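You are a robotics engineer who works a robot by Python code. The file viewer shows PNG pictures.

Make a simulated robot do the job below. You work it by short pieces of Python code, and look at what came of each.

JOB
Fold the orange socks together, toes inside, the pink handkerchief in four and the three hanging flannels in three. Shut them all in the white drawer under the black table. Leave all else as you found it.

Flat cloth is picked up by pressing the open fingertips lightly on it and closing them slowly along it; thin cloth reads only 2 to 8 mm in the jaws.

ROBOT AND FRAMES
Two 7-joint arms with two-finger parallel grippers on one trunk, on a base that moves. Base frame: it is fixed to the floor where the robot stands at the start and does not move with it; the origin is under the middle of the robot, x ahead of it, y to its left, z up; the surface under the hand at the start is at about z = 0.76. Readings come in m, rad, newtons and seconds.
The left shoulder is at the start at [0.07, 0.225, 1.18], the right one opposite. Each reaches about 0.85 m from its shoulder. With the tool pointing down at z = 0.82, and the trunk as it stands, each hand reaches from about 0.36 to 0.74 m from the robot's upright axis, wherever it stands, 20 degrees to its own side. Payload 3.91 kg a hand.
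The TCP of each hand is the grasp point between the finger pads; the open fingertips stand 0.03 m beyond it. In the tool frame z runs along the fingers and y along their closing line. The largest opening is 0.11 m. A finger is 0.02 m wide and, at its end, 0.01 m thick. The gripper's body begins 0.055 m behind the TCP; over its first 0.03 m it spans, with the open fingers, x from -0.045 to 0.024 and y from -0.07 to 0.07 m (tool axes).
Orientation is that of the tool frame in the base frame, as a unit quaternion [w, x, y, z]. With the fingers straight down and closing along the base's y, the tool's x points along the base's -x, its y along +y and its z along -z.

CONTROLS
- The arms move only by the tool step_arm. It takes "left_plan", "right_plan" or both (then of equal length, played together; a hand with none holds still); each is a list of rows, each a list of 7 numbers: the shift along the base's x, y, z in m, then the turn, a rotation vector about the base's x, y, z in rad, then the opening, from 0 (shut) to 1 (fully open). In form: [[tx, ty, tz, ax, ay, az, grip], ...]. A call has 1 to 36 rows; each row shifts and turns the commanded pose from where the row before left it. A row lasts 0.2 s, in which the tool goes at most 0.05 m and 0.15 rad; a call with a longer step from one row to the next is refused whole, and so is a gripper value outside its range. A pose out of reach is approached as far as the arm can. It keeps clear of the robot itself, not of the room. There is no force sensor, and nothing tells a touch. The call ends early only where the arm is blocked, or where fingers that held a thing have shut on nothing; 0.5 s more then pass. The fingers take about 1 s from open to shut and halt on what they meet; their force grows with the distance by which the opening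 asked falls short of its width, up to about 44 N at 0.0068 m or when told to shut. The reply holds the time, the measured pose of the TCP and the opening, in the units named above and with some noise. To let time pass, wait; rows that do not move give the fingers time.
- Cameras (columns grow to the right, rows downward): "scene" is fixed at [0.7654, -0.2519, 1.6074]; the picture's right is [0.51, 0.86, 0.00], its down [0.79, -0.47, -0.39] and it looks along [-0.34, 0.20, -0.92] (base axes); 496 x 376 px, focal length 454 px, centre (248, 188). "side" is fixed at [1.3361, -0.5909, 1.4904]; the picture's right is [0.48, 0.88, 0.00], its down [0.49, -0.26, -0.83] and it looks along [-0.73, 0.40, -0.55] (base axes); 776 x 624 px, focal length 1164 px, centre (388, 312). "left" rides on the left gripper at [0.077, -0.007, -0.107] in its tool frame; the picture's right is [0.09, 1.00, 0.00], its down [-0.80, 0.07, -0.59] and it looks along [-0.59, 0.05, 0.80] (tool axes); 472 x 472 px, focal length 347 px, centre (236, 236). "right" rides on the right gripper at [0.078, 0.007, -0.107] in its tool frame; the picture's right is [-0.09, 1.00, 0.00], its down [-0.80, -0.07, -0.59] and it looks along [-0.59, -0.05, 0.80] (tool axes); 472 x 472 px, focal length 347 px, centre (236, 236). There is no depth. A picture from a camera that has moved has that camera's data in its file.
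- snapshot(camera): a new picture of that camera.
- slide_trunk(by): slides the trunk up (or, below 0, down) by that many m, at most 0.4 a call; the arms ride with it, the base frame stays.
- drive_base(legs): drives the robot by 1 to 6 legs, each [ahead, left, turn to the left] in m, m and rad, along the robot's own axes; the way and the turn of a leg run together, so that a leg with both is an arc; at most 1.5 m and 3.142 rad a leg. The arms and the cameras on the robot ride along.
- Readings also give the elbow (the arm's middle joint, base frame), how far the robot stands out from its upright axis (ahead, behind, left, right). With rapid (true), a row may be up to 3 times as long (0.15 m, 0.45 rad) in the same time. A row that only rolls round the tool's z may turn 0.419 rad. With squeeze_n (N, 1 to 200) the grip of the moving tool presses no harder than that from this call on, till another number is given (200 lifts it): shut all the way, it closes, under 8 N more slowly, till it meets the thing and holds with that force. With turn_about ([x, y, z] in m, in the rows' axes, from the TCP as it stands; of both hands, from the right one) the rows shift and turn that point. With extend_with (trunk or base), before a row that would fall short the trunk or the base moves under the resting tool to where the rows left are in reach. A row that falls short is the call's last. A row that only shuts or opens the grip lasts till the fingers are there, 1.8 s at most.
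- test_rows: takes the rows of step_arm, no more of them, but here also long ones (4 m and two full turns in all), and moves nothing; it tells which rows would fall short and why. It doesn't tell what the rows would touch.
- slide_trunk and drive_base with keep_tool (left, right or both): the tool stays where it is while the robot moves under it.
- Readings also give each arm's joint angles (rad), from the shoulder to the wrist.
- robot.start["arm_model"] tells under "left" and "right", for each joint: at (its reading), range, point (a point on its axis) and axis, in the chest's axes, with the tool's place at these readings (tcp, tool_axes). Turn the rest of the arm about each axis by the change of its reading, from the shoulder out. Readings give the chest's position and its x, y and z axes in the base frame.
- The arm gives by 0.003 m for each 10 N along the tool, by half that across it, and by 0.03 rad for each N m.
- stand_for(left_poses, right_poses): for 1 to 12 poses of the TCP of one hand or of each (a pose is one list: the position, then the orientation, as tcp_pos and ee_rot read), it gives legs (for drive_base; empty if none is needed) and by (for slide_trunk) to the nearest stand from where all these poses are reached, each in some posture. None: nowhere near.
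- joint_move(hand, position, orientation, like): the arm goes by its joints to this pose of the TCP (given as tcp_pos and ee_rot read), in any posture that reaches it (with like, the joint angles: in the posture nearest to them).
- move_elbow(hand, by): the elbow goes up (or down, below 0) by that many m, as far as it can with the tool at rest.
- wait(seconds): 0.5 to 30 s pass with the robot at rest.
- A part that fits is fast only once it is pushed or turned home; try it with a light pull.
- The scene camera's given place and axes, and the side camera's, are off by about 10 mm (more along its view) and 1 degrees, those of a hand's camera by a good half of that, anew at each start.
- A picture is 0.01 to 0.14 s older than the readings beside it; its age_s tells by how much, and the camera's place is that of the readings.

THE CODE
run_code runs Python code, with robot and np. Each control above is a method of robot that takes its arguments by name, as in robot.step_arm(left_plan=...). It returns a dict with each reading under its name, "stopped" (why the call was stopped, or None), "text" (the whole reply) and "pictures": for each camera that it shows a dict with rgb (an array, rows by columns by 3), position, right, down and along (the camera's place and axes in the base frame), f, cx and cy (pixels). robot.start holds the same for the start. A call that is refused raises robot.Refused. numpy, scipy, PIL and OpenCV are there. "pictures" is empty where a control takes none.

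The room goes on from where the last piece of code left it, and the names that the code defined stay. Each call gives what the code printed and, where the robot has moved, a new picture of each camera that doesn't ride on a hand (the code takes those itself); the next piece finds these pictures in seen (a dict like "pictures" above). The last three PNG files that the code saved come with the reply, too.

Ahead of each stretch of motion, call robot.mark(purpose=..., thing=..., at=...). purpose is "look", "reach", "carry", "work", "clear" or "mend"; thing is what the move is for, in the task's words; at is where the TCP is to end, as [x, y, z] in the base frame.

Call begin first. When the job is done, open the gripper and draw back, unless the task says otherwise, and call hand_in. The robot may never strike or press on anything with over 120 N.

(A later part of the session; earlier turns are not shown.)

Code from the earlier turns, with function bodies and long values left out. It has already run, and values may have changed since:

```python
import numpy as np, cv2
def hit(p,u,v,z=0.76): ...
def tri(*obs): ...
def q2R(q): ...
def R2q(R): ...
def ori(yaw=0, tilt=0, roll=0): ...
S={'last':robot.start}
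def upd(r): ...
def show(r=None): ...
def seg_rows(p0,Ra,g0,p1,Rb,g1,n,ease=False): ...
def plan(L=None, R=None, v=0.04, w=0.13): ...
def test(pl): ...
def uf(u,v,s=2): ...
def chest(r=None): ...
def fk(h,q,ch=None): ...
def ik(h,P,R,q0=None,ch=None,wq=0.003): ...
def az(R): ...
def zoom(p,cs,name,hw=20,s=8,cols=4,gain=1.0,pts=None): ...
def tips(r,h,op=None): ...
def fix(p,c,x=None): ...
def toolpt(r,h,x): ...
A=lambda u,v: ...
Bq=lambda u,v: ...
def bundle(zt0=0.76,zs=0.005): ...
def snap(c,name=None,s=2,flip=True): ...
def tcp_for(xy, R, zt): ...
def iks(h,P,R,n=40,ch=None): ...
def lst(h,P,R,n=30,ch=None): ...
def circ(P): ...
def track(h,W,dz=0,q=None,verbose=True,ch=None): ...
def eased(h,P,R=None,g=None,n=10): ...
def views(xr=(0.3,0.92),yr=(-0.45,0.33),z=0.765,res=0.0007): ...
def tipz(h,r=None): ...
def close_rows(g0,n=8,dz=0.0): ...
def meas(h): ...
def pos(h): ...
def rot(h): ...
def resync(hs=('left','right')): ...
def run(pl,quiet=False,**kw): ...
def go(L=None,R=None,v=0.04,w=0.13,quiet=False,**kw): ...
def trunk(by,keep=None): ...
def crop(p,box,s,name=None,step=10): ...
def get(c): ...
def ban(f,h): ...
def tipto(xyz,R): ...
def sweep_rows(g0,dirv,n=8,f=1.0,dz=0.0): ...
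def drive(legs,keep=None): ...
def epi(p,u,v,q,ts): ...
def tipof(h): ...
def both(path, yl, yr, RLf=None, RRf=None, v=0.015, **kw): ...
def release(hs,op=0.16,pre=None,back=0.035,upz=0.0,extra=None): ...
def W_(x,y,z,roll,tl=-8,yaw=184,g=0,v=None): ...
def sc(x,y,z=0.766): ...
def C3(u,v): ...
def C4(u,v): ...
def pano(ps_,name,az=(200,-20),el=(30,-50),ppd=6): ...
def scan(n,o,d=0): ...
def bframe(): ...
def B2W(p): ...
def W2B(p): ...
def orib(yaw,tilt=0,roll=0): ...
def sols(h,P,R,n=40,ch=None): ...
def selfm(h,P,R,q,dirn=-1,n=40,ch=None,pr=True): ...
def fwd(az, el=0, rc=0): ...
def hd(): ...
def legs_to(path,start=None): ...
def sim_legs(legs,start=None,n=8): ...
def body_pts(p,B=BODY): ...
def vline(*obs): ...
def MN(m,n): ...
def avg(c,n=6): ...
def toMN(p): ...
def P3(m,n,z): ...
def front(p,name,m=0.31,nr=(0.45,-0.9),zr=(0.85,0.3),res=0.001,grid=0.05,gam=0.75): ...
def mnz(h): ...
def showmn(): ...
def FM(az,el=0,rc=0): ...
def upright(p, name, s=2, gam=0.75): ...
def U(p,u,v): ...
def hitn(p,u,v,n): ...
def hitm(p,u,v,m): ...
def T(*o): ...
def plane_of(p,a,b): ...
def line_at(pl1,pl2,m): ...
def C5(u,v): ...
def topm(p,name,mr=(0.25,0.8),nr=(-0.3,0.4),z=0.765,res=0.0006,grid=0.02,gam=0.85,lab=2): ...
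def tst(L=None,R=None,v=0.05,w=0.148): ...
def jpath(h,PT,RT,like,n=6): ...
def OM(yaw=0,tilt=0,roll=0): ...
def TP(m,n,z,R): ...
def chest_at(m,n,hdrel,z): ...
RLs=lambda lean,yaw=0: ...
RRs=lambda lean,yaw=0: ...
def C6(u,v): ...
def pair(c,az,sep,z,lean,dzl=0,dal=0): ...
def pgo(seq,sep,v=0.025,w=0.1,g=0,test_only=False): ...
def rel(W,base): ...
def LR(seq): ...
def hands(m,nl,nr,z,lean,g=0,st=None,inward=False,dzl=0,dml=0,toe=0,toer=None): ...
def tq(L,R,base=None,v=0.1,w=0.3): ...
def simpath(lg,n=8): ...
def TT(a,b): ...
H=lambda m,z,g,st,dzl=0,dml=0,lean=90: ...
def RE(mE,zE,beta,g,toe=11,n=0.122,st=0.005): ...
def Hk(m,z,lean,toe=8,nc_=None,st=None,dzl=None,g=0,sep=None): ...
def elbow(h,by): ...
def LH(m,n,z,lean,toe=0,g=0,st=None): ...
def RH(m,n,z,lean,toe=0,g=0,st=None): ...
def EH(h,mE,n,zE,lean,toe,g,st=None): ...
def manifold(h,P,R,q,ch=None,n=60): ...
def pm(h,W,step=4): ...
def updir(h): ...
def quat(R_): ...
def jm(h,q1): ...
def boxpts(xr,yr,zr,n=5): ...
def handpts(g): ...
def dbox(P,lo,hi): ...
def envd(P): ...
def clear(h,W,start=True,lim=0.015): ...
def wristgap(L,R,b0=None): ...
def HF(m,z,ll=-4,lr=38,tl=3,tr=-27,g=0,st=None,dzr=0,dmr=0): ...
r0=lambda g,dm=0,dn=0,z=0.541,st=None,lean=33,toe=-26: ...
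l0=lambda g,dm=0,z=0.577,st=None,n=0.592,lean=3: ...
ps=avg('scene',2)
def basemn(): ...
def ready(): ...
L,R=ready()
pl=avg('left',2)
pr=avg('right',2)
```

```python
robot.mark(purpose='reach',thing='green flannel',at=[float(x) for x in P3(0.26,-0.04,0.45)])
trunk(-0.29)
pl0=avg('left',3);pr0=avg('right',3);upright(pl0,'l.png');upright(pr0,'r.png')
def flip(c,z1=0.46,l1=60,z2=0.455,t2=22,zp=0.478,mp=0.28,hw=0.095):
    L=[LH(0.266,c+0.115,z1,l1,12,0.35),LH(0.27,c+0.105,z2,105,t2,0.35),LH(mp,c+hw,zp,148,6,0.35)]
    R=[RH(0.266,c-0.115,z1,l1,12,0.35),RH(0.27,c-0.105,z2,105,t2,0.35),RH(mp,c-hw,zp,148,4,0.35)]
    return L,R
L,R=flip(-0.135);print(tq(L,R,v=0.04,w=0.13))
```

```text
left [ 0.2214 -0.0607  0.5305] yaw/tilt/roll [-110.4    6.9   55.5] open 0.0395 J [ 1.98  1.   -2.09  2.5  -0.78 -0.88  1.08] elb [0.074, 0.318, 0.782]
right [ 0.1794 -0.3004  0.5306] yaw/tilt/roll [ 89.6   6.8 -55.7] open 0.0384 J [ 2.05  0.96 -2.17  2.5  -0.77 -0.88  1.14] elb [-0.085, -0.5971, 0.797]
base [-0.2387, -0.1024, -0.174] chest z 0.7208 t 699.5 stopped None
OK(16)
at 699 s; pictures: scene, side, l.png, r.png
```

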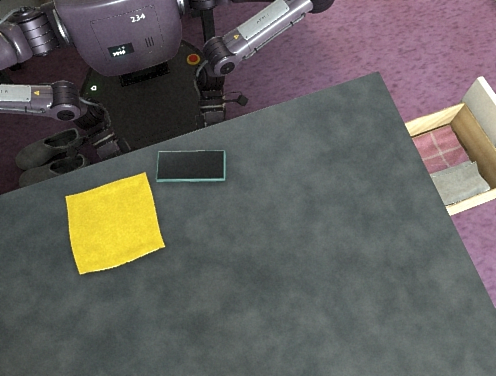

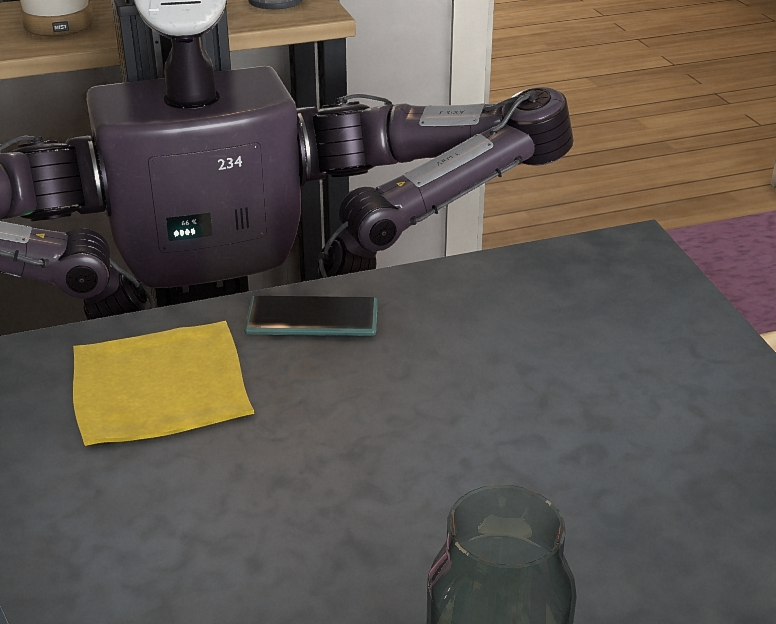

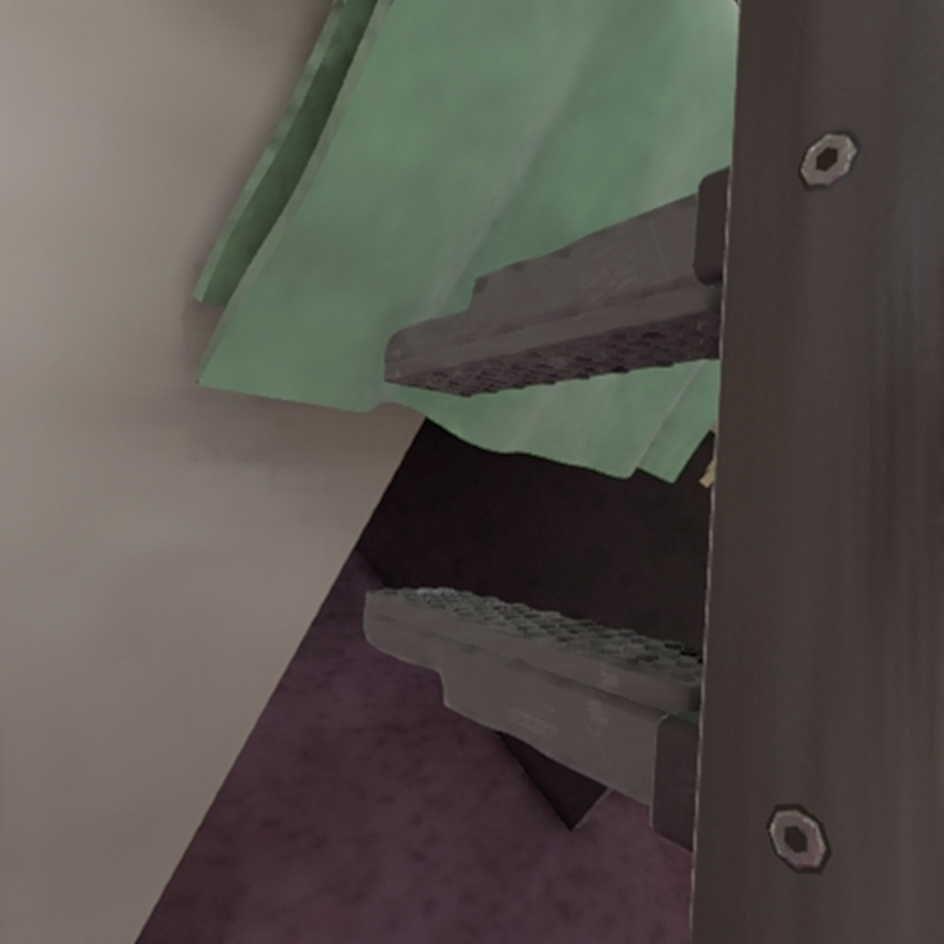

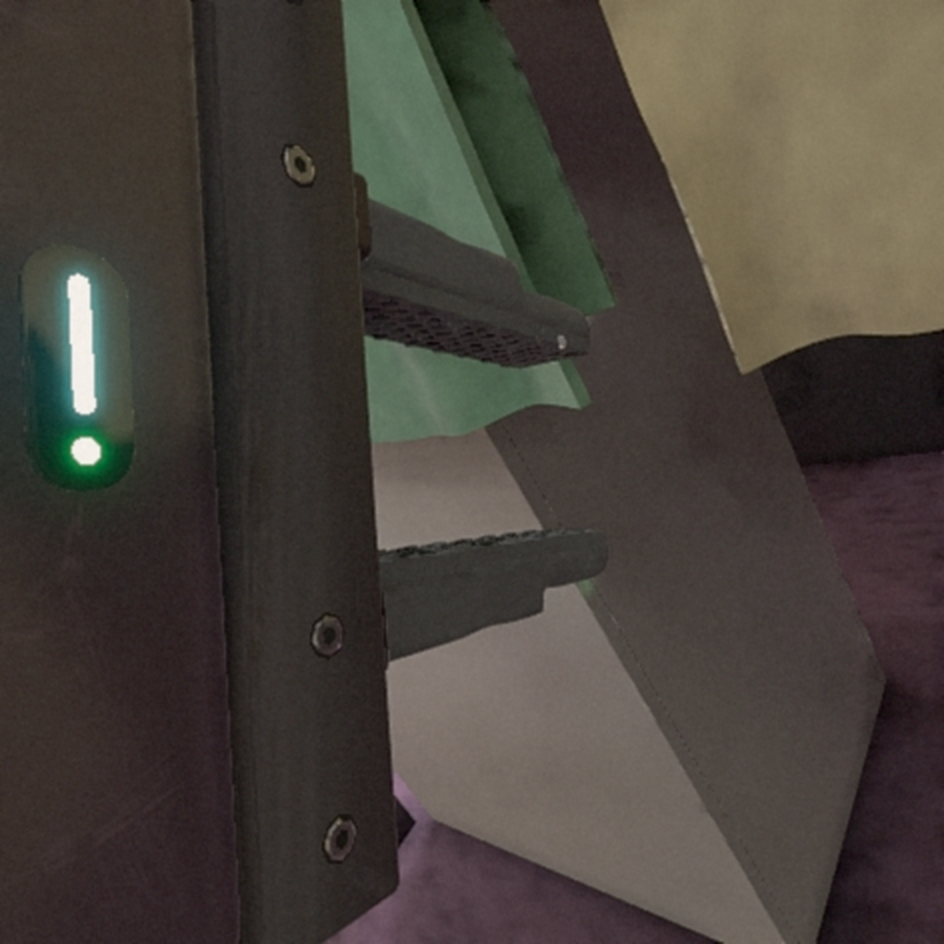

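```python
a=toMN(hitm(*U(pl0,200,382),0.298));b=toMN(hitm(*U(pr0,588,408),0.298));print(a,b,T(U(pl0,673,482),U(pr0,588,408)))
c=(a[1]+b[1])/2;zp=min(a[2],b[2])-0.03;print(c,zp)
for zp_ in (zp,zp+0.008,0.478):
    L,R=flip(c,zp=zp_,mp=0.28 if zp_<0.47 else 0.272);t=tq(L,R,v=0.04,w=0.13);print(zp_,t)
```

```text
[ 0.298 -0.004  0.507] [ 0.298 -0.235  0.5  ] (array([ 0.296, -0.237,  0.501]), [[-0.0, -0.0], [-0.0, 0.0]])
-0.1195 0.47
0.47 n=16 right: row 14, 15, 16 (row 14: the arm would meet the robot's body short by 0.003 m and 0.122 rad
0.478 n=16 right: row 14, 15, 16 (row 14: the arm would meet the robot's body short by 0.003 m and 0.122 rad
0.478 n=16 right: row 14, 15, 16 (row 14: the arm would meet the robot's body short by 0.003 m and 0.122 rad
at 699 s; pictures: scene, side
```

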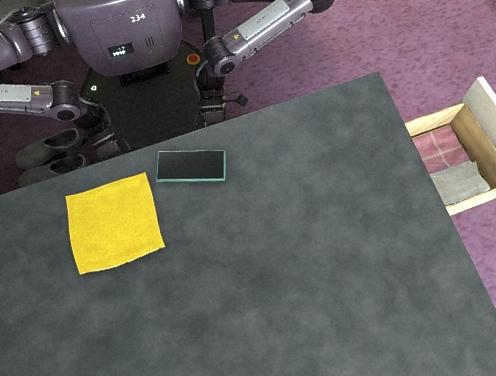

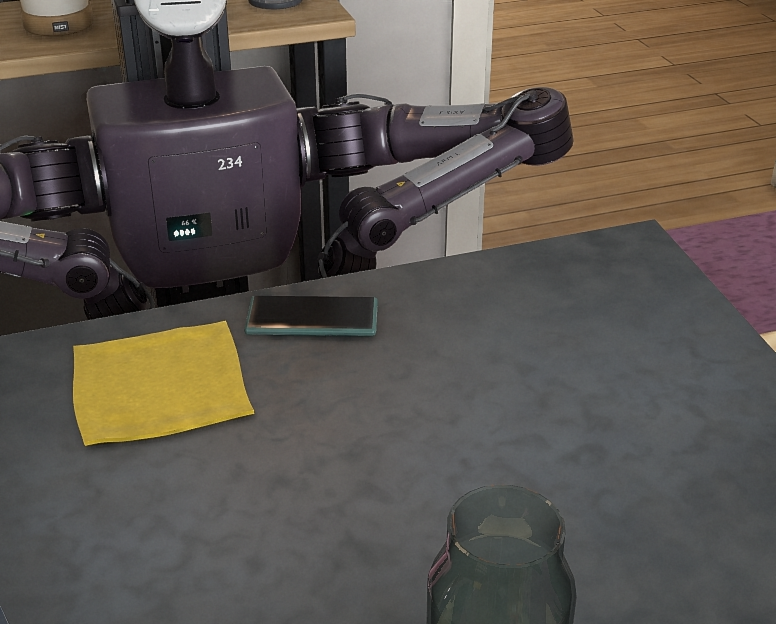

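```python
def flip(c,z1=0.46,l1=60,z2=0.455,t2=22,zp=0.478,mp=0.28,hw=0.095,tl=6,tr=4,lp=148):
    L=[LH(0.266,c+0.11,z1,l1,12,0.35),LH(0.27,c+0.10,z2,105,t2,0.35),LH(mp,c+hw,zp,lp,tl,0.35)]
    R=[RH(0.266,c-0.125,z1,l1,12,0.35),RH(0.27,c-0.115,z2,105,t2,0.35),RH(mp,c-hw,zp,lp,tr,0.35)]
    return L,R
for tr_,lp in ((9,147),(12,145),(14,142)):
    L,R=flip(c,zp=0.474,mp=0.278,tr=tr_,tl=4,lp=lp);t=tq(L,R,v=0.04,w=0.13);print(tr_,lp,t)
    if t.startswith('OK'): break
robot.mark(purpose='reach',thing='green flannel',at=[float(x) for x in L[-1][0]])
go(L=L,R=R,v=0.04,w=0.13,quiet=True);showmn()
pl=avg('left',3);pr=avg('right',4);upright(pl,'l.png',gam=0.65);upright(pr,'r.png',gam=0.65)
```

```text
9 147 OK(16)
base mn [-0.219 -0.14 ] hd rel -0.5 L [ 0.261 -0.022  0.449] elb [-0.091  0.1    0.425] R [ 0.262 -0.219  0.449] elb [-0.078 -0.378  0.429]
at 704 s; pictures: scene, side, l.png, r.png
```

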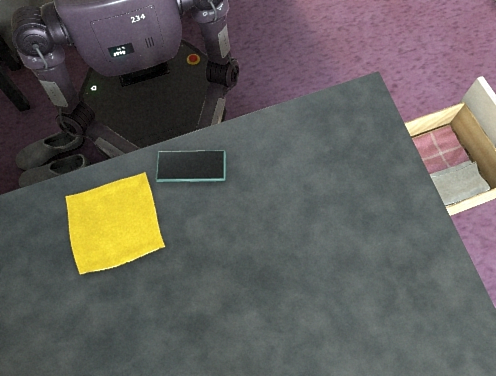

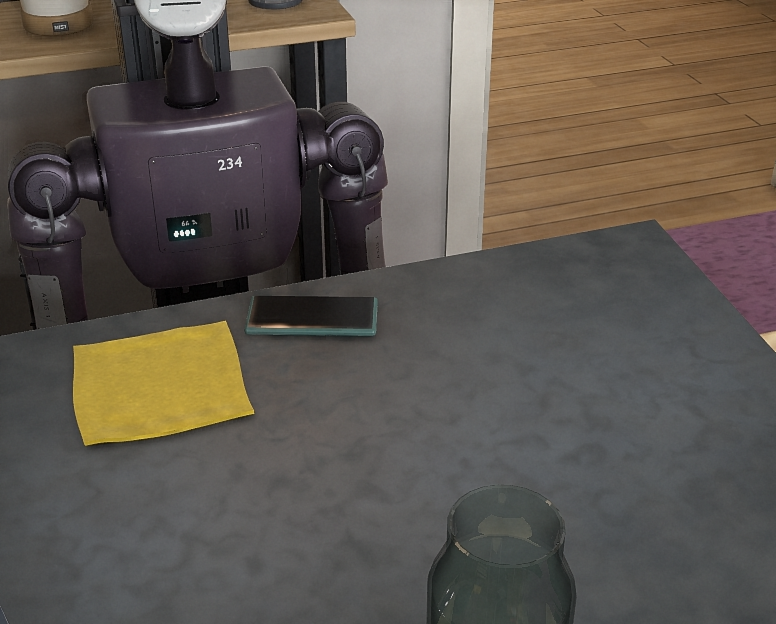

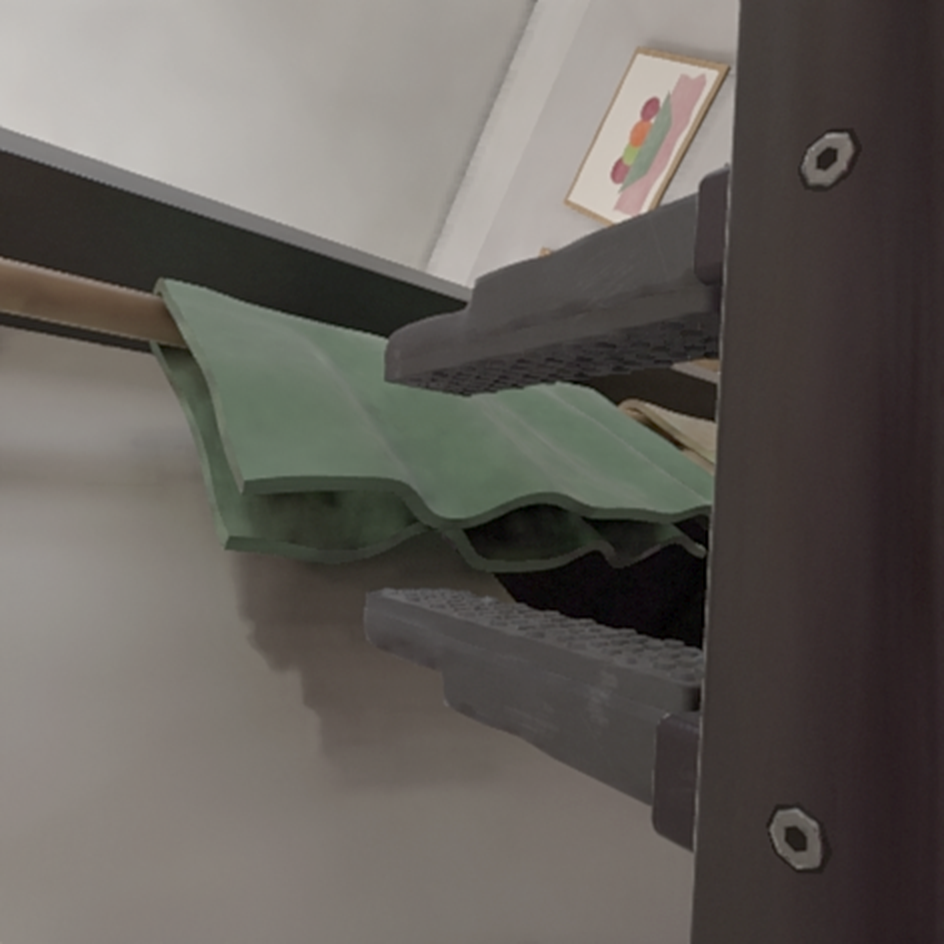

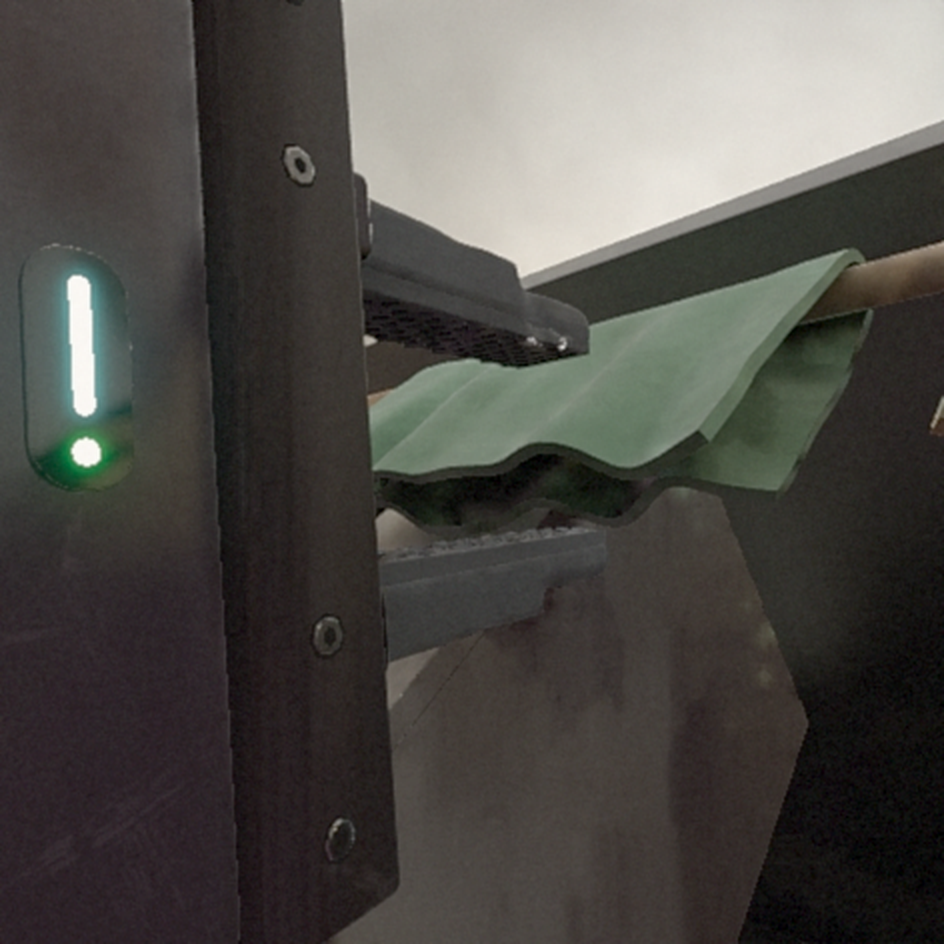

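```python
FLc=T(U(pl0,200,382),U(pl,242,487));FRc=T(U(pr0,587,406),U(pr,706,436));BLc=T(U(pl0,198,298),U(pl,227,543));BRc=T(U(pr0,616,304),U(pr,783,493))
print(FLc,FRc,BLc,BRc,sep='\n')
print('front L',[toMN(hit(*U(pl,*uv),FLc[0][2]))[:2].tolist() for uv in [(242,487),(280,484),(330,482),(370,484),(405,490),(425,512),(450,524),(490,512),(540,498),(590,513)]])
print('back L',[toMN(hit(*U(pl,*uv),BLc[0][2]))[:2].tolist() for uv in [(227,543),(270,548),(330,556),(380,548),(420,528),(450,535),(480,566)]])
print('front R',[toMN(hit(*U(pr,*uv),FRc[0][2]))[:2].tolist() for uv in [(706,436),(680,450),(650,466),(620,471),(590,462),(550,447),(520,458),(490,470),(420,478)]])
print('back R',[toMN(hit(*U(pr,*uv),BRc[0][2]))[:2].tolist() for uv in [(783,493),(730,490),(690,481),(660,484),(635,510),(615,522),(560,505)]])
```

```text
(array([ 0.3  , -0.004,  0.506]), [[0.4, -0.9], [0.3, 0.9]])
(array([ 0.296, -0.237,  0.502]), [[0.1, 0.2], [0.1, -0.3]])
(array([ 0.323, -0.01 ,  0.516]), [[-0.1, 0.2], [-0.1, -0.2]])
(array([ 0.326, -0.241,  0.52 ]), [[-0.2, -0.3], [-0.2, 0.4]])
front L [[0.3, -0.004], [0.298, -0.013], [0.297, -0.025], [0.296, -0.036], [0.297, -0.047], [0.304, -0.056], [0.307, -0.067], [0.302, -0.079], [0.296, -0.096], [0.3, -0.123]]
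back L [[0.323, -0.01], [0.324, -0.022], [0.327, -0.04], [0.324, -0.055], [0.316, -0.066], [0.318, -0.079], [0.331, -0.098]]
front R [[0.296, -0.236], [0.299, -0.228], [0.303, -0.218], [0.303, -0.209], [0.299, -0.201], [0.293, -0.19], [0.295, -0.177], [0.298, -0.163], [0.298, -0.129]]
back R [[0.326, -0.241], [0.324, -0.227], [0.32, -0.217], [0.32, -0.207], [0.329, -0.194], [0.333, -0.185], [0.325, -0.167]]
at 704 s; pictures: none, as the robot has not moved
```

```python
gl,gr=-0.026,-0.215
L=[EH('left',0.306,gl,0.493,150,4,0.3,0.012),EH('left',0.307,gl,0.522,150,4,0.3,0.007)]
R=[EH('right',0.310,gr,0.490,150,5,0.3,0.012),EH('right',0.3105,gr,0.518,150,3,0.3,0.007)]
print(tq(L,R,v=0.02,w=0.1))
robot.mark(purpose='reach',thing='green flannel',at=[float(x) for x in L[-1][0]])
go(L=L,R=R,v=0.02,w=0.1,quiet=True)
pl=avg('left',3);pr=avg('right',4);upright(pl,'l.png',gam=0.6);upright(pr,'r.png',gam=0.6)
```

```text
OK(8)
at 707 s; pictures: scene, side, l.png, r.png
```

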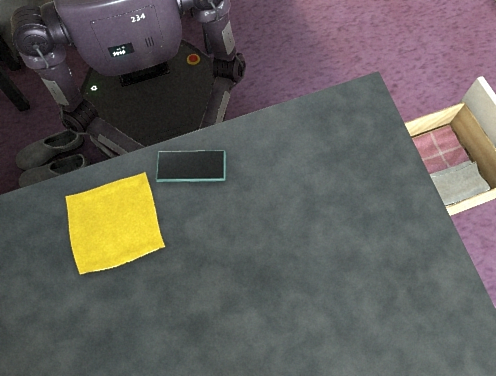

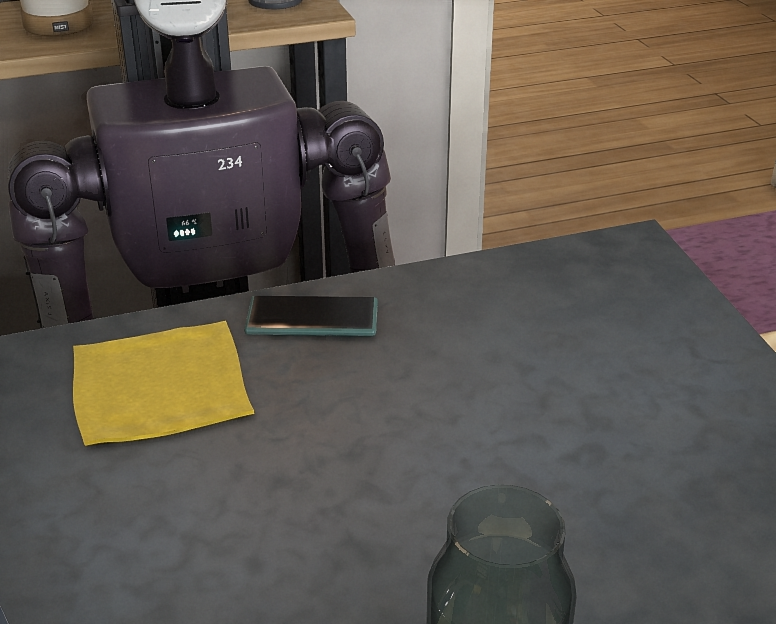

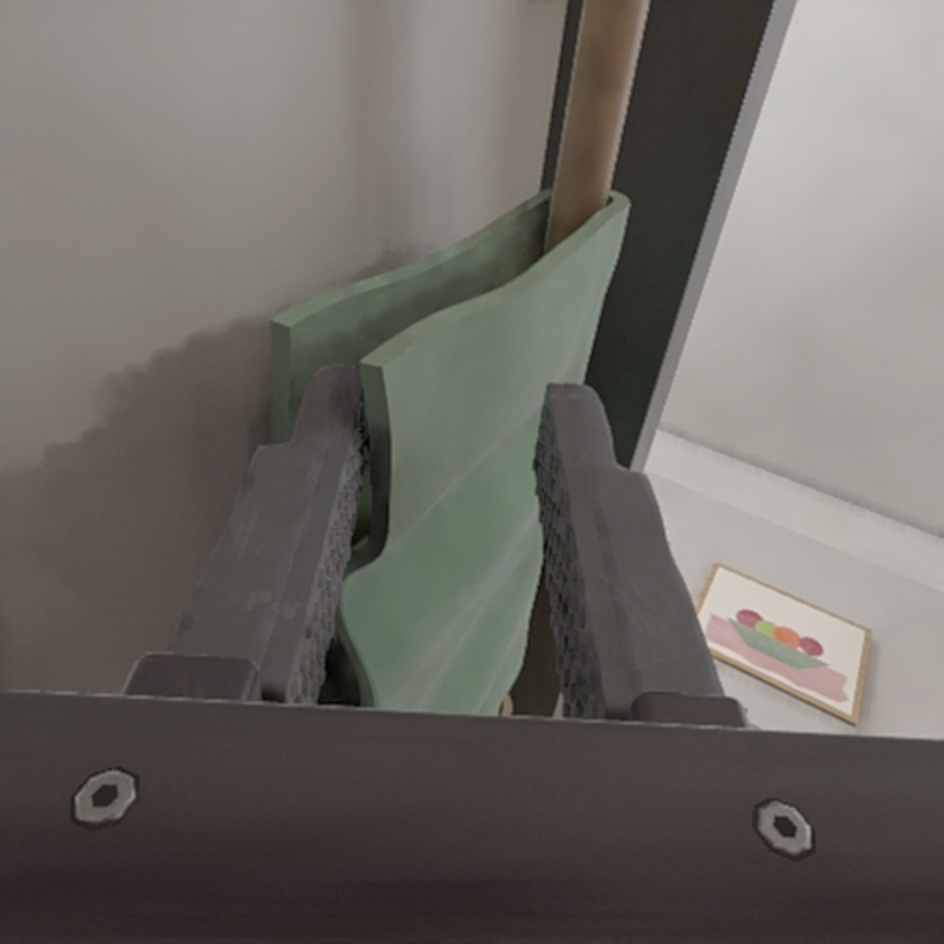

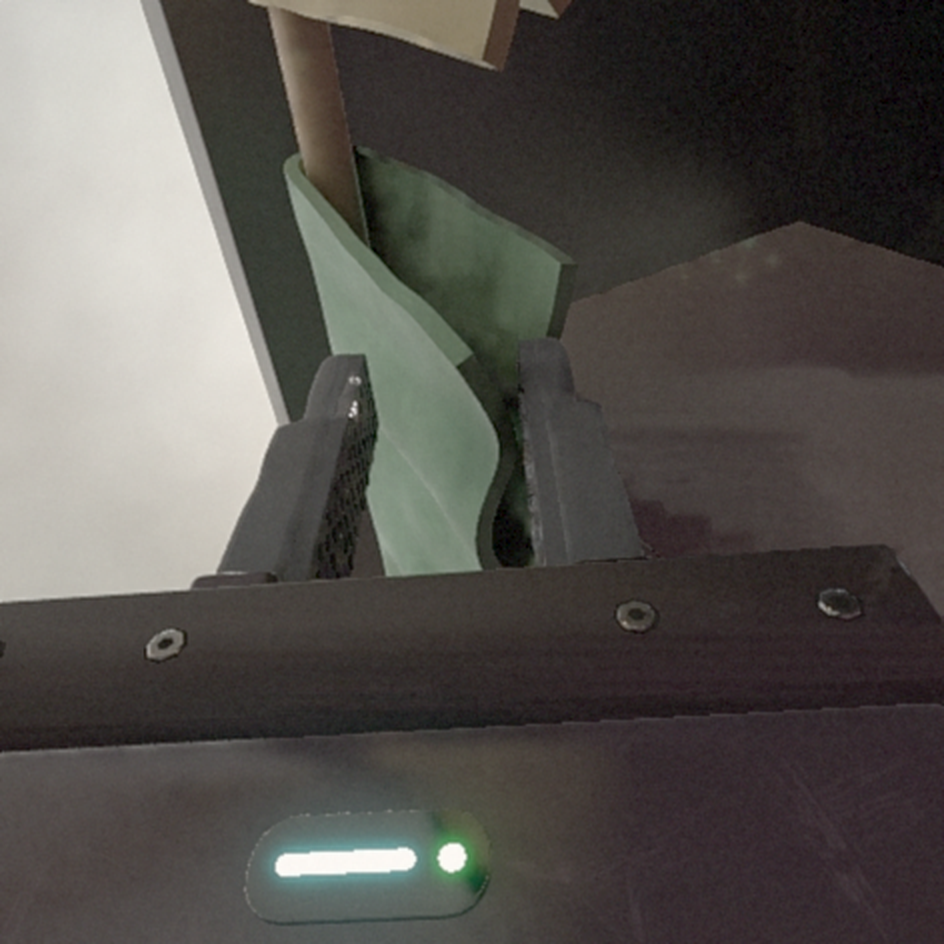

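```python
L=[LH(0.297,gl,0.526,150,4,0.14,0.002),LH(0.300,gl,0.523,150,4,0.0,0.0015)]+[LH(0.300,gl,0.523,150,4,0.0)]*2
R=[RH(0.3005,gr,0.522,150,3,0.14,0.002),RH(0.3035,gr,0.519,150,3,0.0,0.0015)]+[RH(0.3035,gr,0.519,150,3,0.0)]*2
L2=[LH(0.275,gl-0.005,0.517,130,7,0,0.015),LH(0.235,-0.041,0.50,100,12,0,0.015)]
R2=[RH(0.275,gr-0.006,0.515,130,7,0,0.015),RH(0.235,-0.233,0.50,100,12,0,0.015)]
print(tq(L+L2,R+R2,v=0.02,w=0.1))
robot.mark(purpose='reach',thing='green flannel',at=[float(x) for x in L[-1][0]])
go(L=L,R=R,v=0.02,w=0.1,quiet=True)
o=(S['last']['left_opening'],S['last']['right_opening']);print(o)
assert min(o)>0.0025 and max(o)<0.0048
robot.mark(purpose='carry',thing='green flannel',at=[float(x) for x in P3(0.235,-0.04,0.88)])
go(L=L2,R=R2,v=0.02,w=0.1,quiet=True)
trunk(0.38);showmn()
for z_,l_ in ((0.81,72),(0.80,70)):
    W=[LH(0.258,-0.041,z_,l_,14)];pm('left',W,6);print(tq(W,[RH(0.258,-0.233,z_,l_,14)],v=0.03,w=0.1))
```

```text
OK(19)
(0.0034, 0.0034)
left [ 0.1983 -0.0684  0.875 ] yaw/tilt/roll [-111.4   -2.2   99.8] open 0.0034 J [-0.17  0.74 -0.98  2.23  0.94  0.02 -1.42] elb [-0.129, 0.2999, 0.868]
right [ 0.1647 -0.27    0.8746] yaw/tilt/roll [ 92.1  -2.1 -99.7] open 0.0034 J [-0.1   0.73 -1.06  2.22  0.97 -0.   -1.43] elb [-0.256, -0.516, 0.864]
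base [-0.2387, -0.1024, -0.174] chest z 1.0995 t 716.9 stopped None
base mn [-0.219 -0.14 ] hd rel -0.5 L [ 0.207 -0.035  0.875] elb [-0.177  0.274  0.868] R [ 0.207 -0.239  0.875] elb [-0.167 -0.551  0.864]
    [-0.63 -0.32 -0.1   2.29 -0.25 -0.49 -1.8 ] [-0.302 -0.01   0.858]
    [-0.52  0.17 -0.32  2.29  0.13 -0.48 -1.54] [-0.282  0.132  0.832]
    [-0.3   0.6  -0.62  2.28  0.49 -0.53 -1.29] [-0.209  0.246  0.851]
  * [-0.07  0.8  -0.9   2.27  0.68 -0.58 -1.16] [-0.151  0.291  0.879]
    [ 0.07  0.87 -1.05  2.27  0.76 -0.61 -1.1 ] [-0.125  0.304  0.894]
    [ 0.52  0.97 -1.54  2.25  0.96 -0.69 -0.96] [-0.057  0.321  0.937]
    [ 0.97  0.92 -2.04  2.23  1.15 -0.78 -0.84] [0.006 0.314 0.982]
    [ 1.37  0.73 -2.52  2.21  1.38 -0.92 -0.69] [0.074 0.275 1.037]
OK(5)
    [-0.62 -0.3  -0.11  2.28 -0.23 -0.52 -1.78] [-0.301 -0.004  0.855]
    [-0.51  0.19 -0.33  2.28  0.14 -0.51 -1.51] [-0.277  0.138  0.831]
    [-0.28  0.62 -0.64  2.27  0.48 -0.56 -1.25] [-0.203  0.251  0.853]
  * [-0.1   0.78 -0.84  2.26  0.62 -0.6  -1.14] [-0.16   0.286  0.874]
    [ 0.1   0.88 -1.07  2.25  0.74 -0.64 -1.05] [-0.12   0.307  0.897]
    [ 0.55  0.97 -1.57  2.24  0.93 -0.72 -0.91] [-0.053  0.322  0.941]
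    [ 1.    0.93 -2.07  2.23  1.1  -0.81 -0.77] [0.009 0.314 0.986]
    [ 1.4   0.72 -2.54  2.2   1.32 -0.94 -0.6 ] [0.077 0.274 1.043]
OK(6)
at 718 s; pictures: scene, side
```

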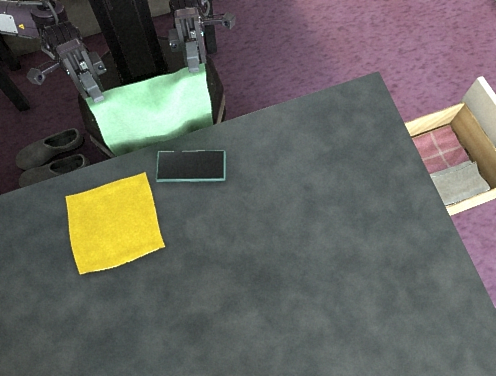

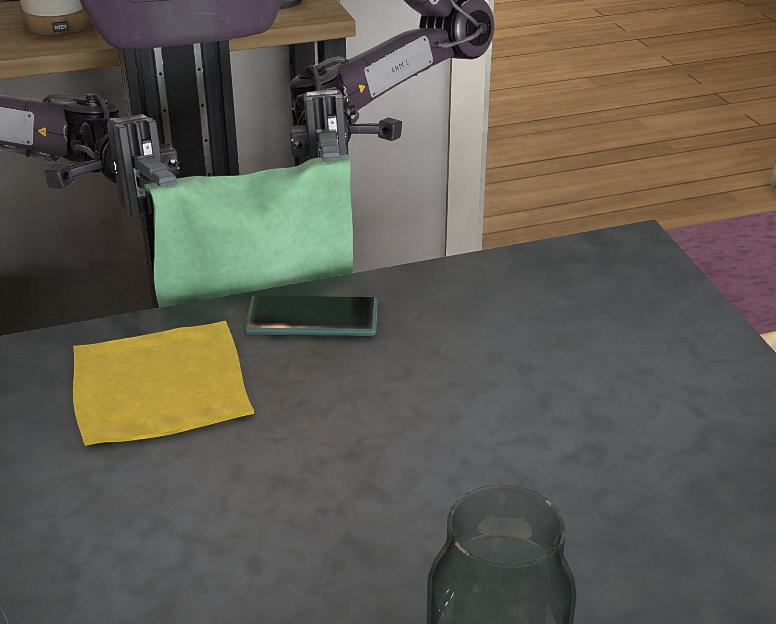

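```python
robot.mark(purpose='carry',thing='green flannel',at=[float(x) for x in P3(0.24,-0.04,0.955)])
go(L=[LH(0.255,-0.041,0.825,70,14)],R=[RH(0.255,-0.233,0.825,70,14)],v=0.03,w=0.1,quiet=True)
print(updir('left'),updir('right'))
assert min(updir('left'),updir('right'))>5
elbow('left',1.02-S['last']['left_elbow'][2]);elbow('right',1.02-S['last']['right_elbow'][2])
L=[LH(0.245,-0.041,0.85,30,9),LH(0.238,-0.04,0.93,5,3)];R=[RH(0.245,-0.233,0.85,30,9),RH(0.238,-0.233,0.93,8,0)]
print(tq(L,R,v=0.03,w=0.12))
go(L=L,R=R,v=0.03,w=0.12);showmn()
pl=avg('left',1);pr=avg('right',1);upright(pl,'l.png',gam=0.7);upright(pr,'r.png',gam=0.7)
```

```text
32.1 32.8
left None [ 1.24  0.88 -2.31  2.31  1.23 -0.89 -0.76] [0.039 0.307 1.022] tcp err [-0.8  0.7  0.1]
right None [ 1.22  0.85 -2.27  2.29  1.21 -0.9  -0.76] [ 0.037 -0.583  1.017] tcp err [ 0.6  0.3 -0.2]
OK(10)
left lag mm [-1.4  0.4  0.1] tipz 0.9286
right lag mm [ 0.1  0.6 -0.2] tipz 0.9281
left [ 0.2244 -0.0764  0.9599] yaw/tilt/roll [-99.7   2.7   4.9] open 0.0034 J [ 2.06  0.6  -1.74  1.91 -1.47  0.34  1.32] elb [0.12, 0.218, 1.219]
right [ 0.1923 -0.2678  0.9595] yaw/tilt/roll [80.4 -0.  -8.2] open 0.0034 J [ 2.08  0.52 -1.76  1.91 -1.46  0.3   1.37] elb [-0.001, -0.507, 1.229]
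base [-0.2387, -0.1024, -0.174] chest z 1.0998 t 730.2 stopped None
base mn [-0.219 -0.14 ] hd rel -0.5 L [ 0.234 -0.038  0.96 ] elb [0.082 0.235 1.219] R [ 0.234 -0.232  0.96 ] elb [ 0.083 -0.5    1.229]
at 731 s; pictures: scene, side, l.png, r.png
```

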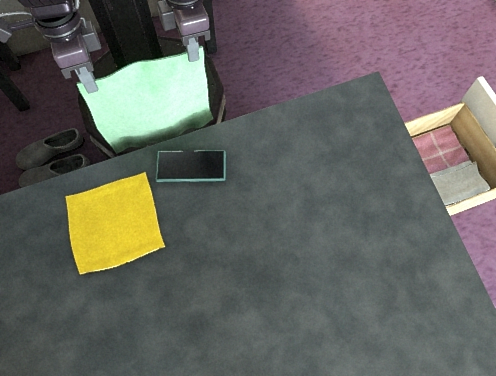

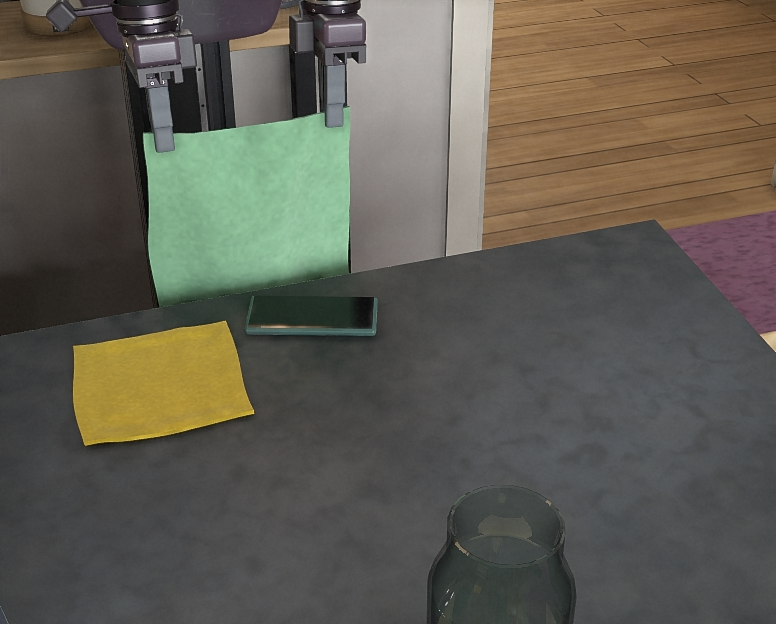

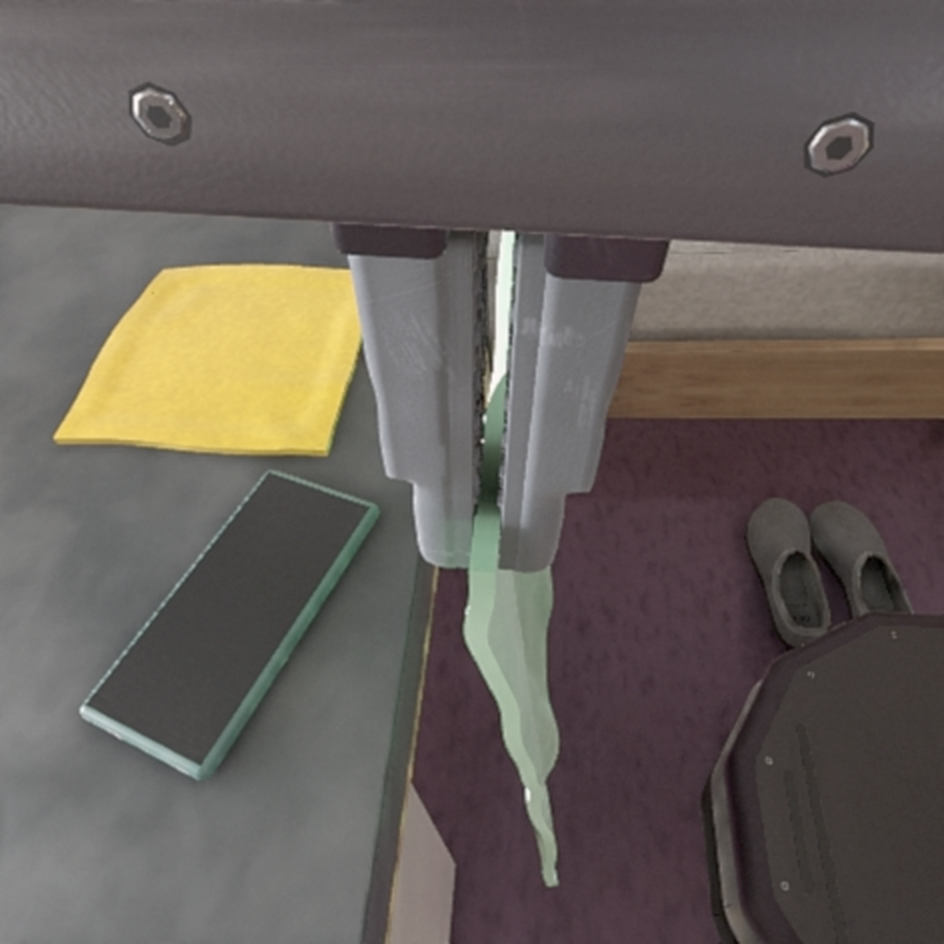

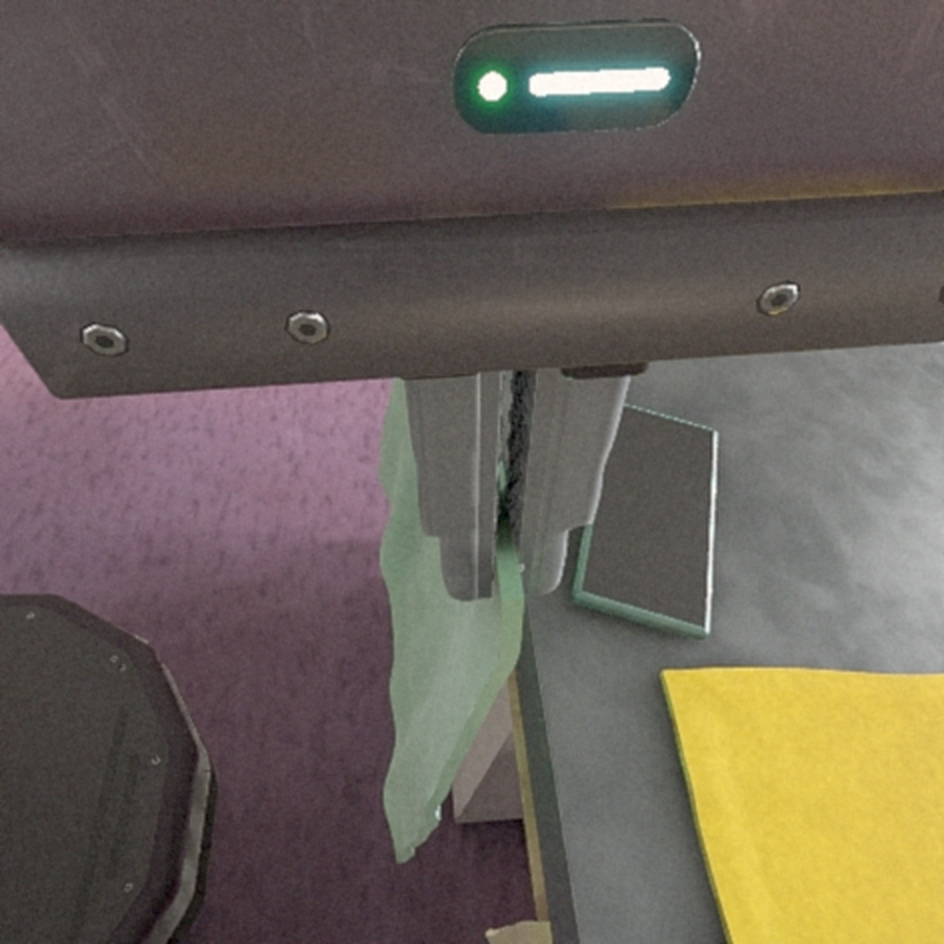

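```python
print('shoes',[toMN(hit(*U(pl,*uv),0.03)).tolist() for uv in [(800,645),(775,620),(750,530),(780,500),(905,610),(840,503)]],'bed',toMN(hit(*U(pl,700,418),0.0)))
robot.mark(purpose='carry',thing='green flannel',at=[float(x) for x in P3(0.45,0.6,0.96)])
drive(legs_to([(*MN(-0.213,0.497),-9.5)]));showmn()
drive(legs_to([(*MN(-0.005,0.497),-9.5)]));showmn()
NL,NR=0.595,0.401
seq=[HF(0.565,0.915,0,18,2,-12,st=0.015)]
L,R=LR(seq);go(L=L,R=R,v=0.02,w=0.06,quiet=True)
trunk(-0.09);showmn()
pl=snap('left');pr=snap('right');upright(pl,'l.png',gam=0.7);upright(pr,'r.png',gam=0.7)
```

```text
shoes [[-0.141, -0.453, 0.03], [-0.112, -0.493, 0.03], [-0.1, -0.661, 0.03], [-0.161, -0.726, 0.03], [-0.307, -0.519, 0.03], [-0.259, -0.722, 0.03]] bed [-0.055 -0.95   0.   ]
left [0.3332 0.5508 0.9596] yaw/tilt/roll [-99.1   2.9   5. ] open 0.0034 J [ 2.06  0.6  -1.74  1.91 -1.47  0.34  1.32] elb [0.224, 0.843, 1.219]
right [0.3031 0.3595 0.9596] yaw/tilt/roll [81.2 -0.1 -8.2] open 0.0034 J [ 2.08  0.52 -1.76  1.92 -1.46  0.29  1.37] elb [0.113, 0.116, 1.2289]
base [-0.1318, 0.5174, -0.164] chest z 1.0998 t 734.7 stopped None
stands out [0.51, 0.26, 0.45, 0.42]
base mn [-0.215  0.489] hd rel 0.1 L [0.238 0.598 0.96 ] elb [0.082 0.868 1.219] R [0.24  0.405 0.96 ] elb [0.092 0.133 1.229]
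left [0.5423 0.5246 0.9592] yaw/tilt/roll [-98.9   2.7   4.9] open 0.0034 J [ 2.06  0.6  -1.74  1.91 -1.47  0.34  1.31] elb [0.432, 0.818, 1.219]
right [0.5124 0.3333 0.959 ] yaw/tilt/roll [81.3  0.1 -8.2] open 0.0034 J [ 2.08  0.52 -1.76  1.91 -1.46  0.29  1.37] elb [0.322, 0.091, 1.229]
base [0.0734, 0.4925, -0.157] chest z 1.0998 t 737.4 stopped None
stands out [0.51, 0.26, 0.44, 0.42]
base mn [-0.009  0.498] hd rel 0.5 L [0.448 0.607 0.959] elb [0.291 0.878 1.219] R [0.45  0.413 0.959] elb [0.303 0.143 1.229]
left [0.6553 0.4951 0.8556] yaw/tilt/roll [-99.2   2.    0.2] open 0.0034 J [ 2.13  0.23 -2.15  1.3  -1.26  0.65  1.02] elb [0.443, 0.715, 1.158]
right [0.6145 0.31   0.8539] yaw/tilt/roll [ 77.  -11.5 -18.3] open 0.0034 J [ 2.22  0.19 -2.15  1.58 -1.27  0.27  1.32] elb [0.345, 0.181, 1.181]
base [0.0736, 0.4925, -0.157] chest z 1.0108 t 742.2 stopped None
base mn [-0.009  0.498] hd rel 0.5 L [0.565 0.596 0.856] elb [0.319 0.778 1.158] R [0.555 0.407 0.854] elb [0.31  0.235 1.181]
at 743 s; pictures: scene, side, l.png, r.png
```

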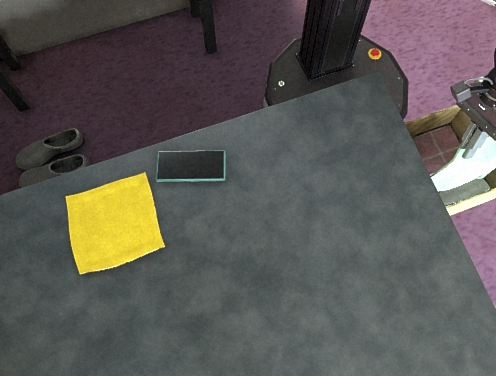

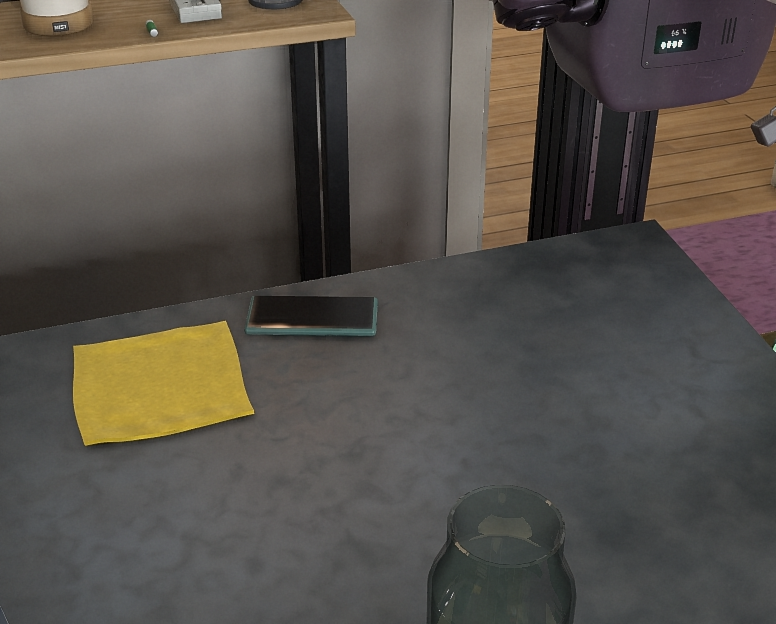

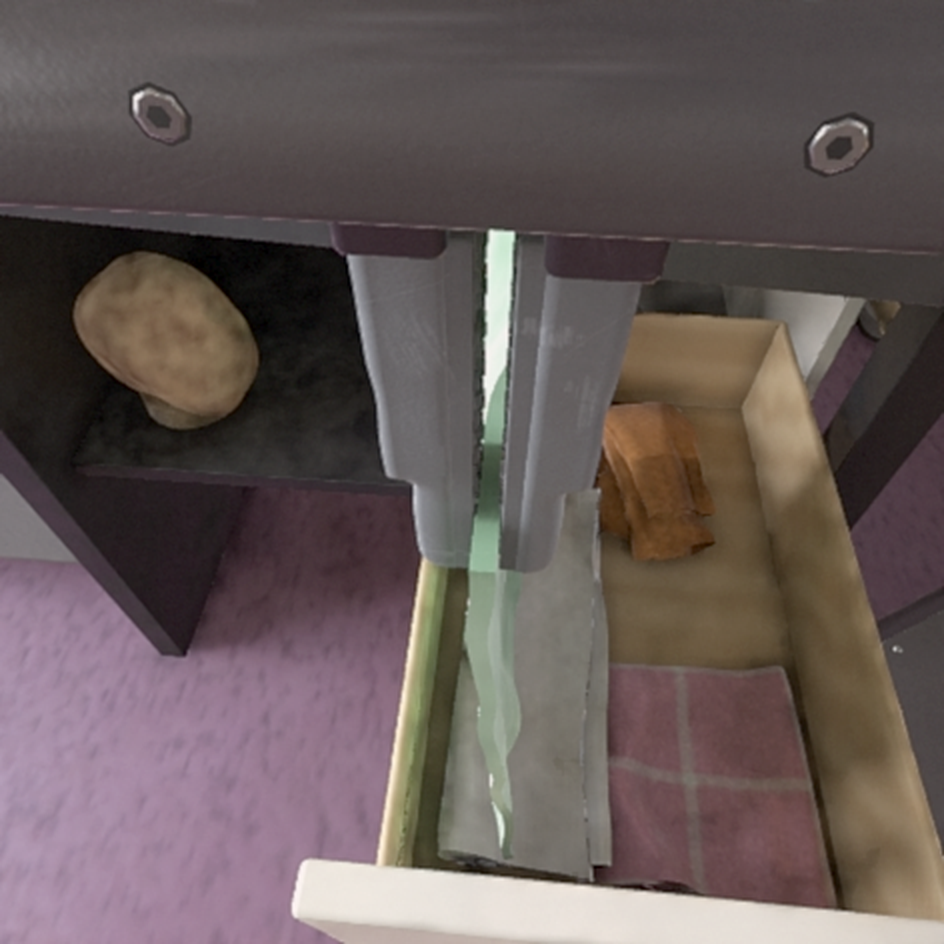

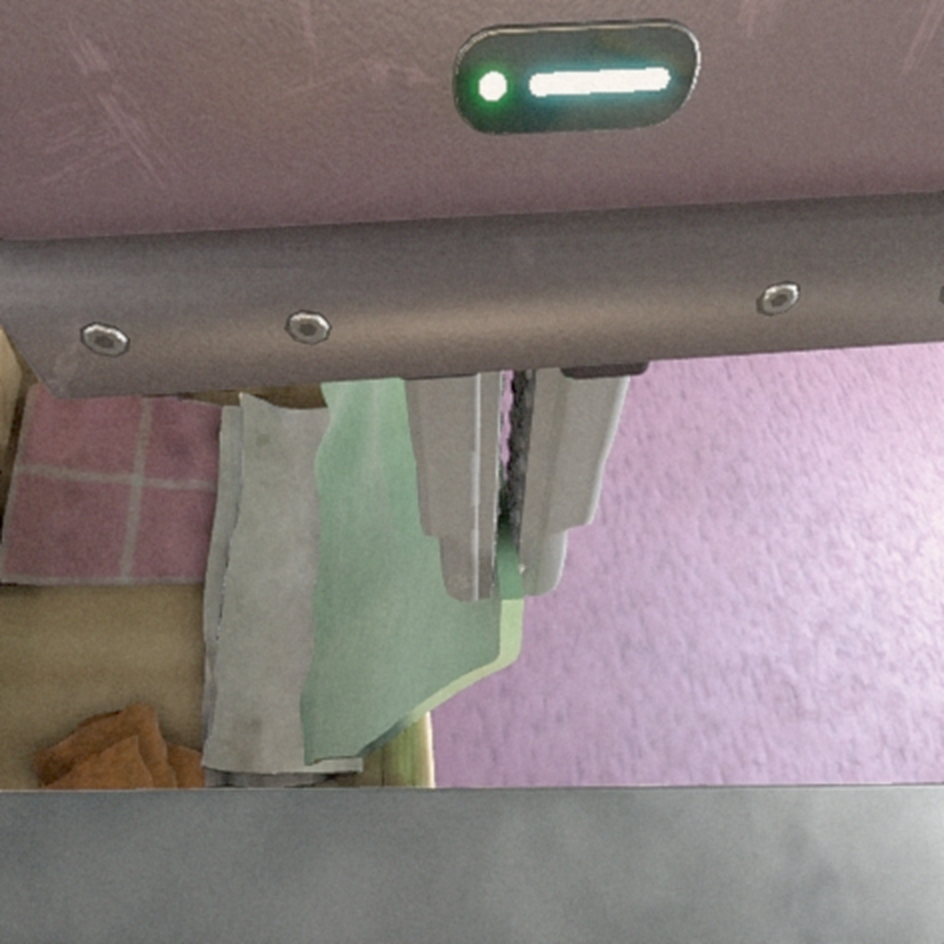

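```python
print(T(U(pl,592,880),U(pr,241,394)),T(U(pl,598,492),U(pr,204,765)),T(U(pl,610,865),U(pr,221,406)))
print('green corner',[toMN(hit(*U(pl,508,858),z)).tolist() for z in (0.55,0.565)],[toMN(hit(*U(pr,306,765),z)).tolist() for z in (0.55,0.565)])
def lay1(dz,dm=0.0):
    return [HF(0.600+dm,0.805+dz,0,24,2,-12,st=0.01),HF(0.609+dm,0.793+dz,0,26,2,-13,st=0.006),HF(0.607+dm,0.785+dz,0,27,2,-14,st=0.005),HF(0.588+dm,0.769+dz,-1,29,2,-16,st=0.009),HF(0.555+dm,0.735+dz,-2,33,3,-21,st=0.012),HF(0.517+dm,0.695+dz,-4,38,3,-27,st=0.012)]
NL,NR=0.596,0.402
L,R=LR(lay1(0.013,-0.004));print(wristgap(L,R),tq(L,R,v=0.02,w=0.05));clear('left',L);clear('right',R)
```

```text
(array([0.508, 0.613, 0.527]), [[0.4, 0.1], [0.3, 0.1]]) (array([0.502, 0.374, 0.543]), [[-0.5, -0.1], [-0.6, -0.1]]) (array([0.496, 0.604, 0.522]), [[-0.7, -0.2], [-0.5, -0.2]])
green corner [[0.552, 0.61, 0.55], [0.552, 0.613, 0.565]] [[0.553, 0.37, 0.55], [0.552, 0.369, 0.565]]
[0.14, 0.14, 0.14, 0.144, 0.154, 0.159] OK(22)
left {}
right {}
at 744 s; pictures: scene, side
```

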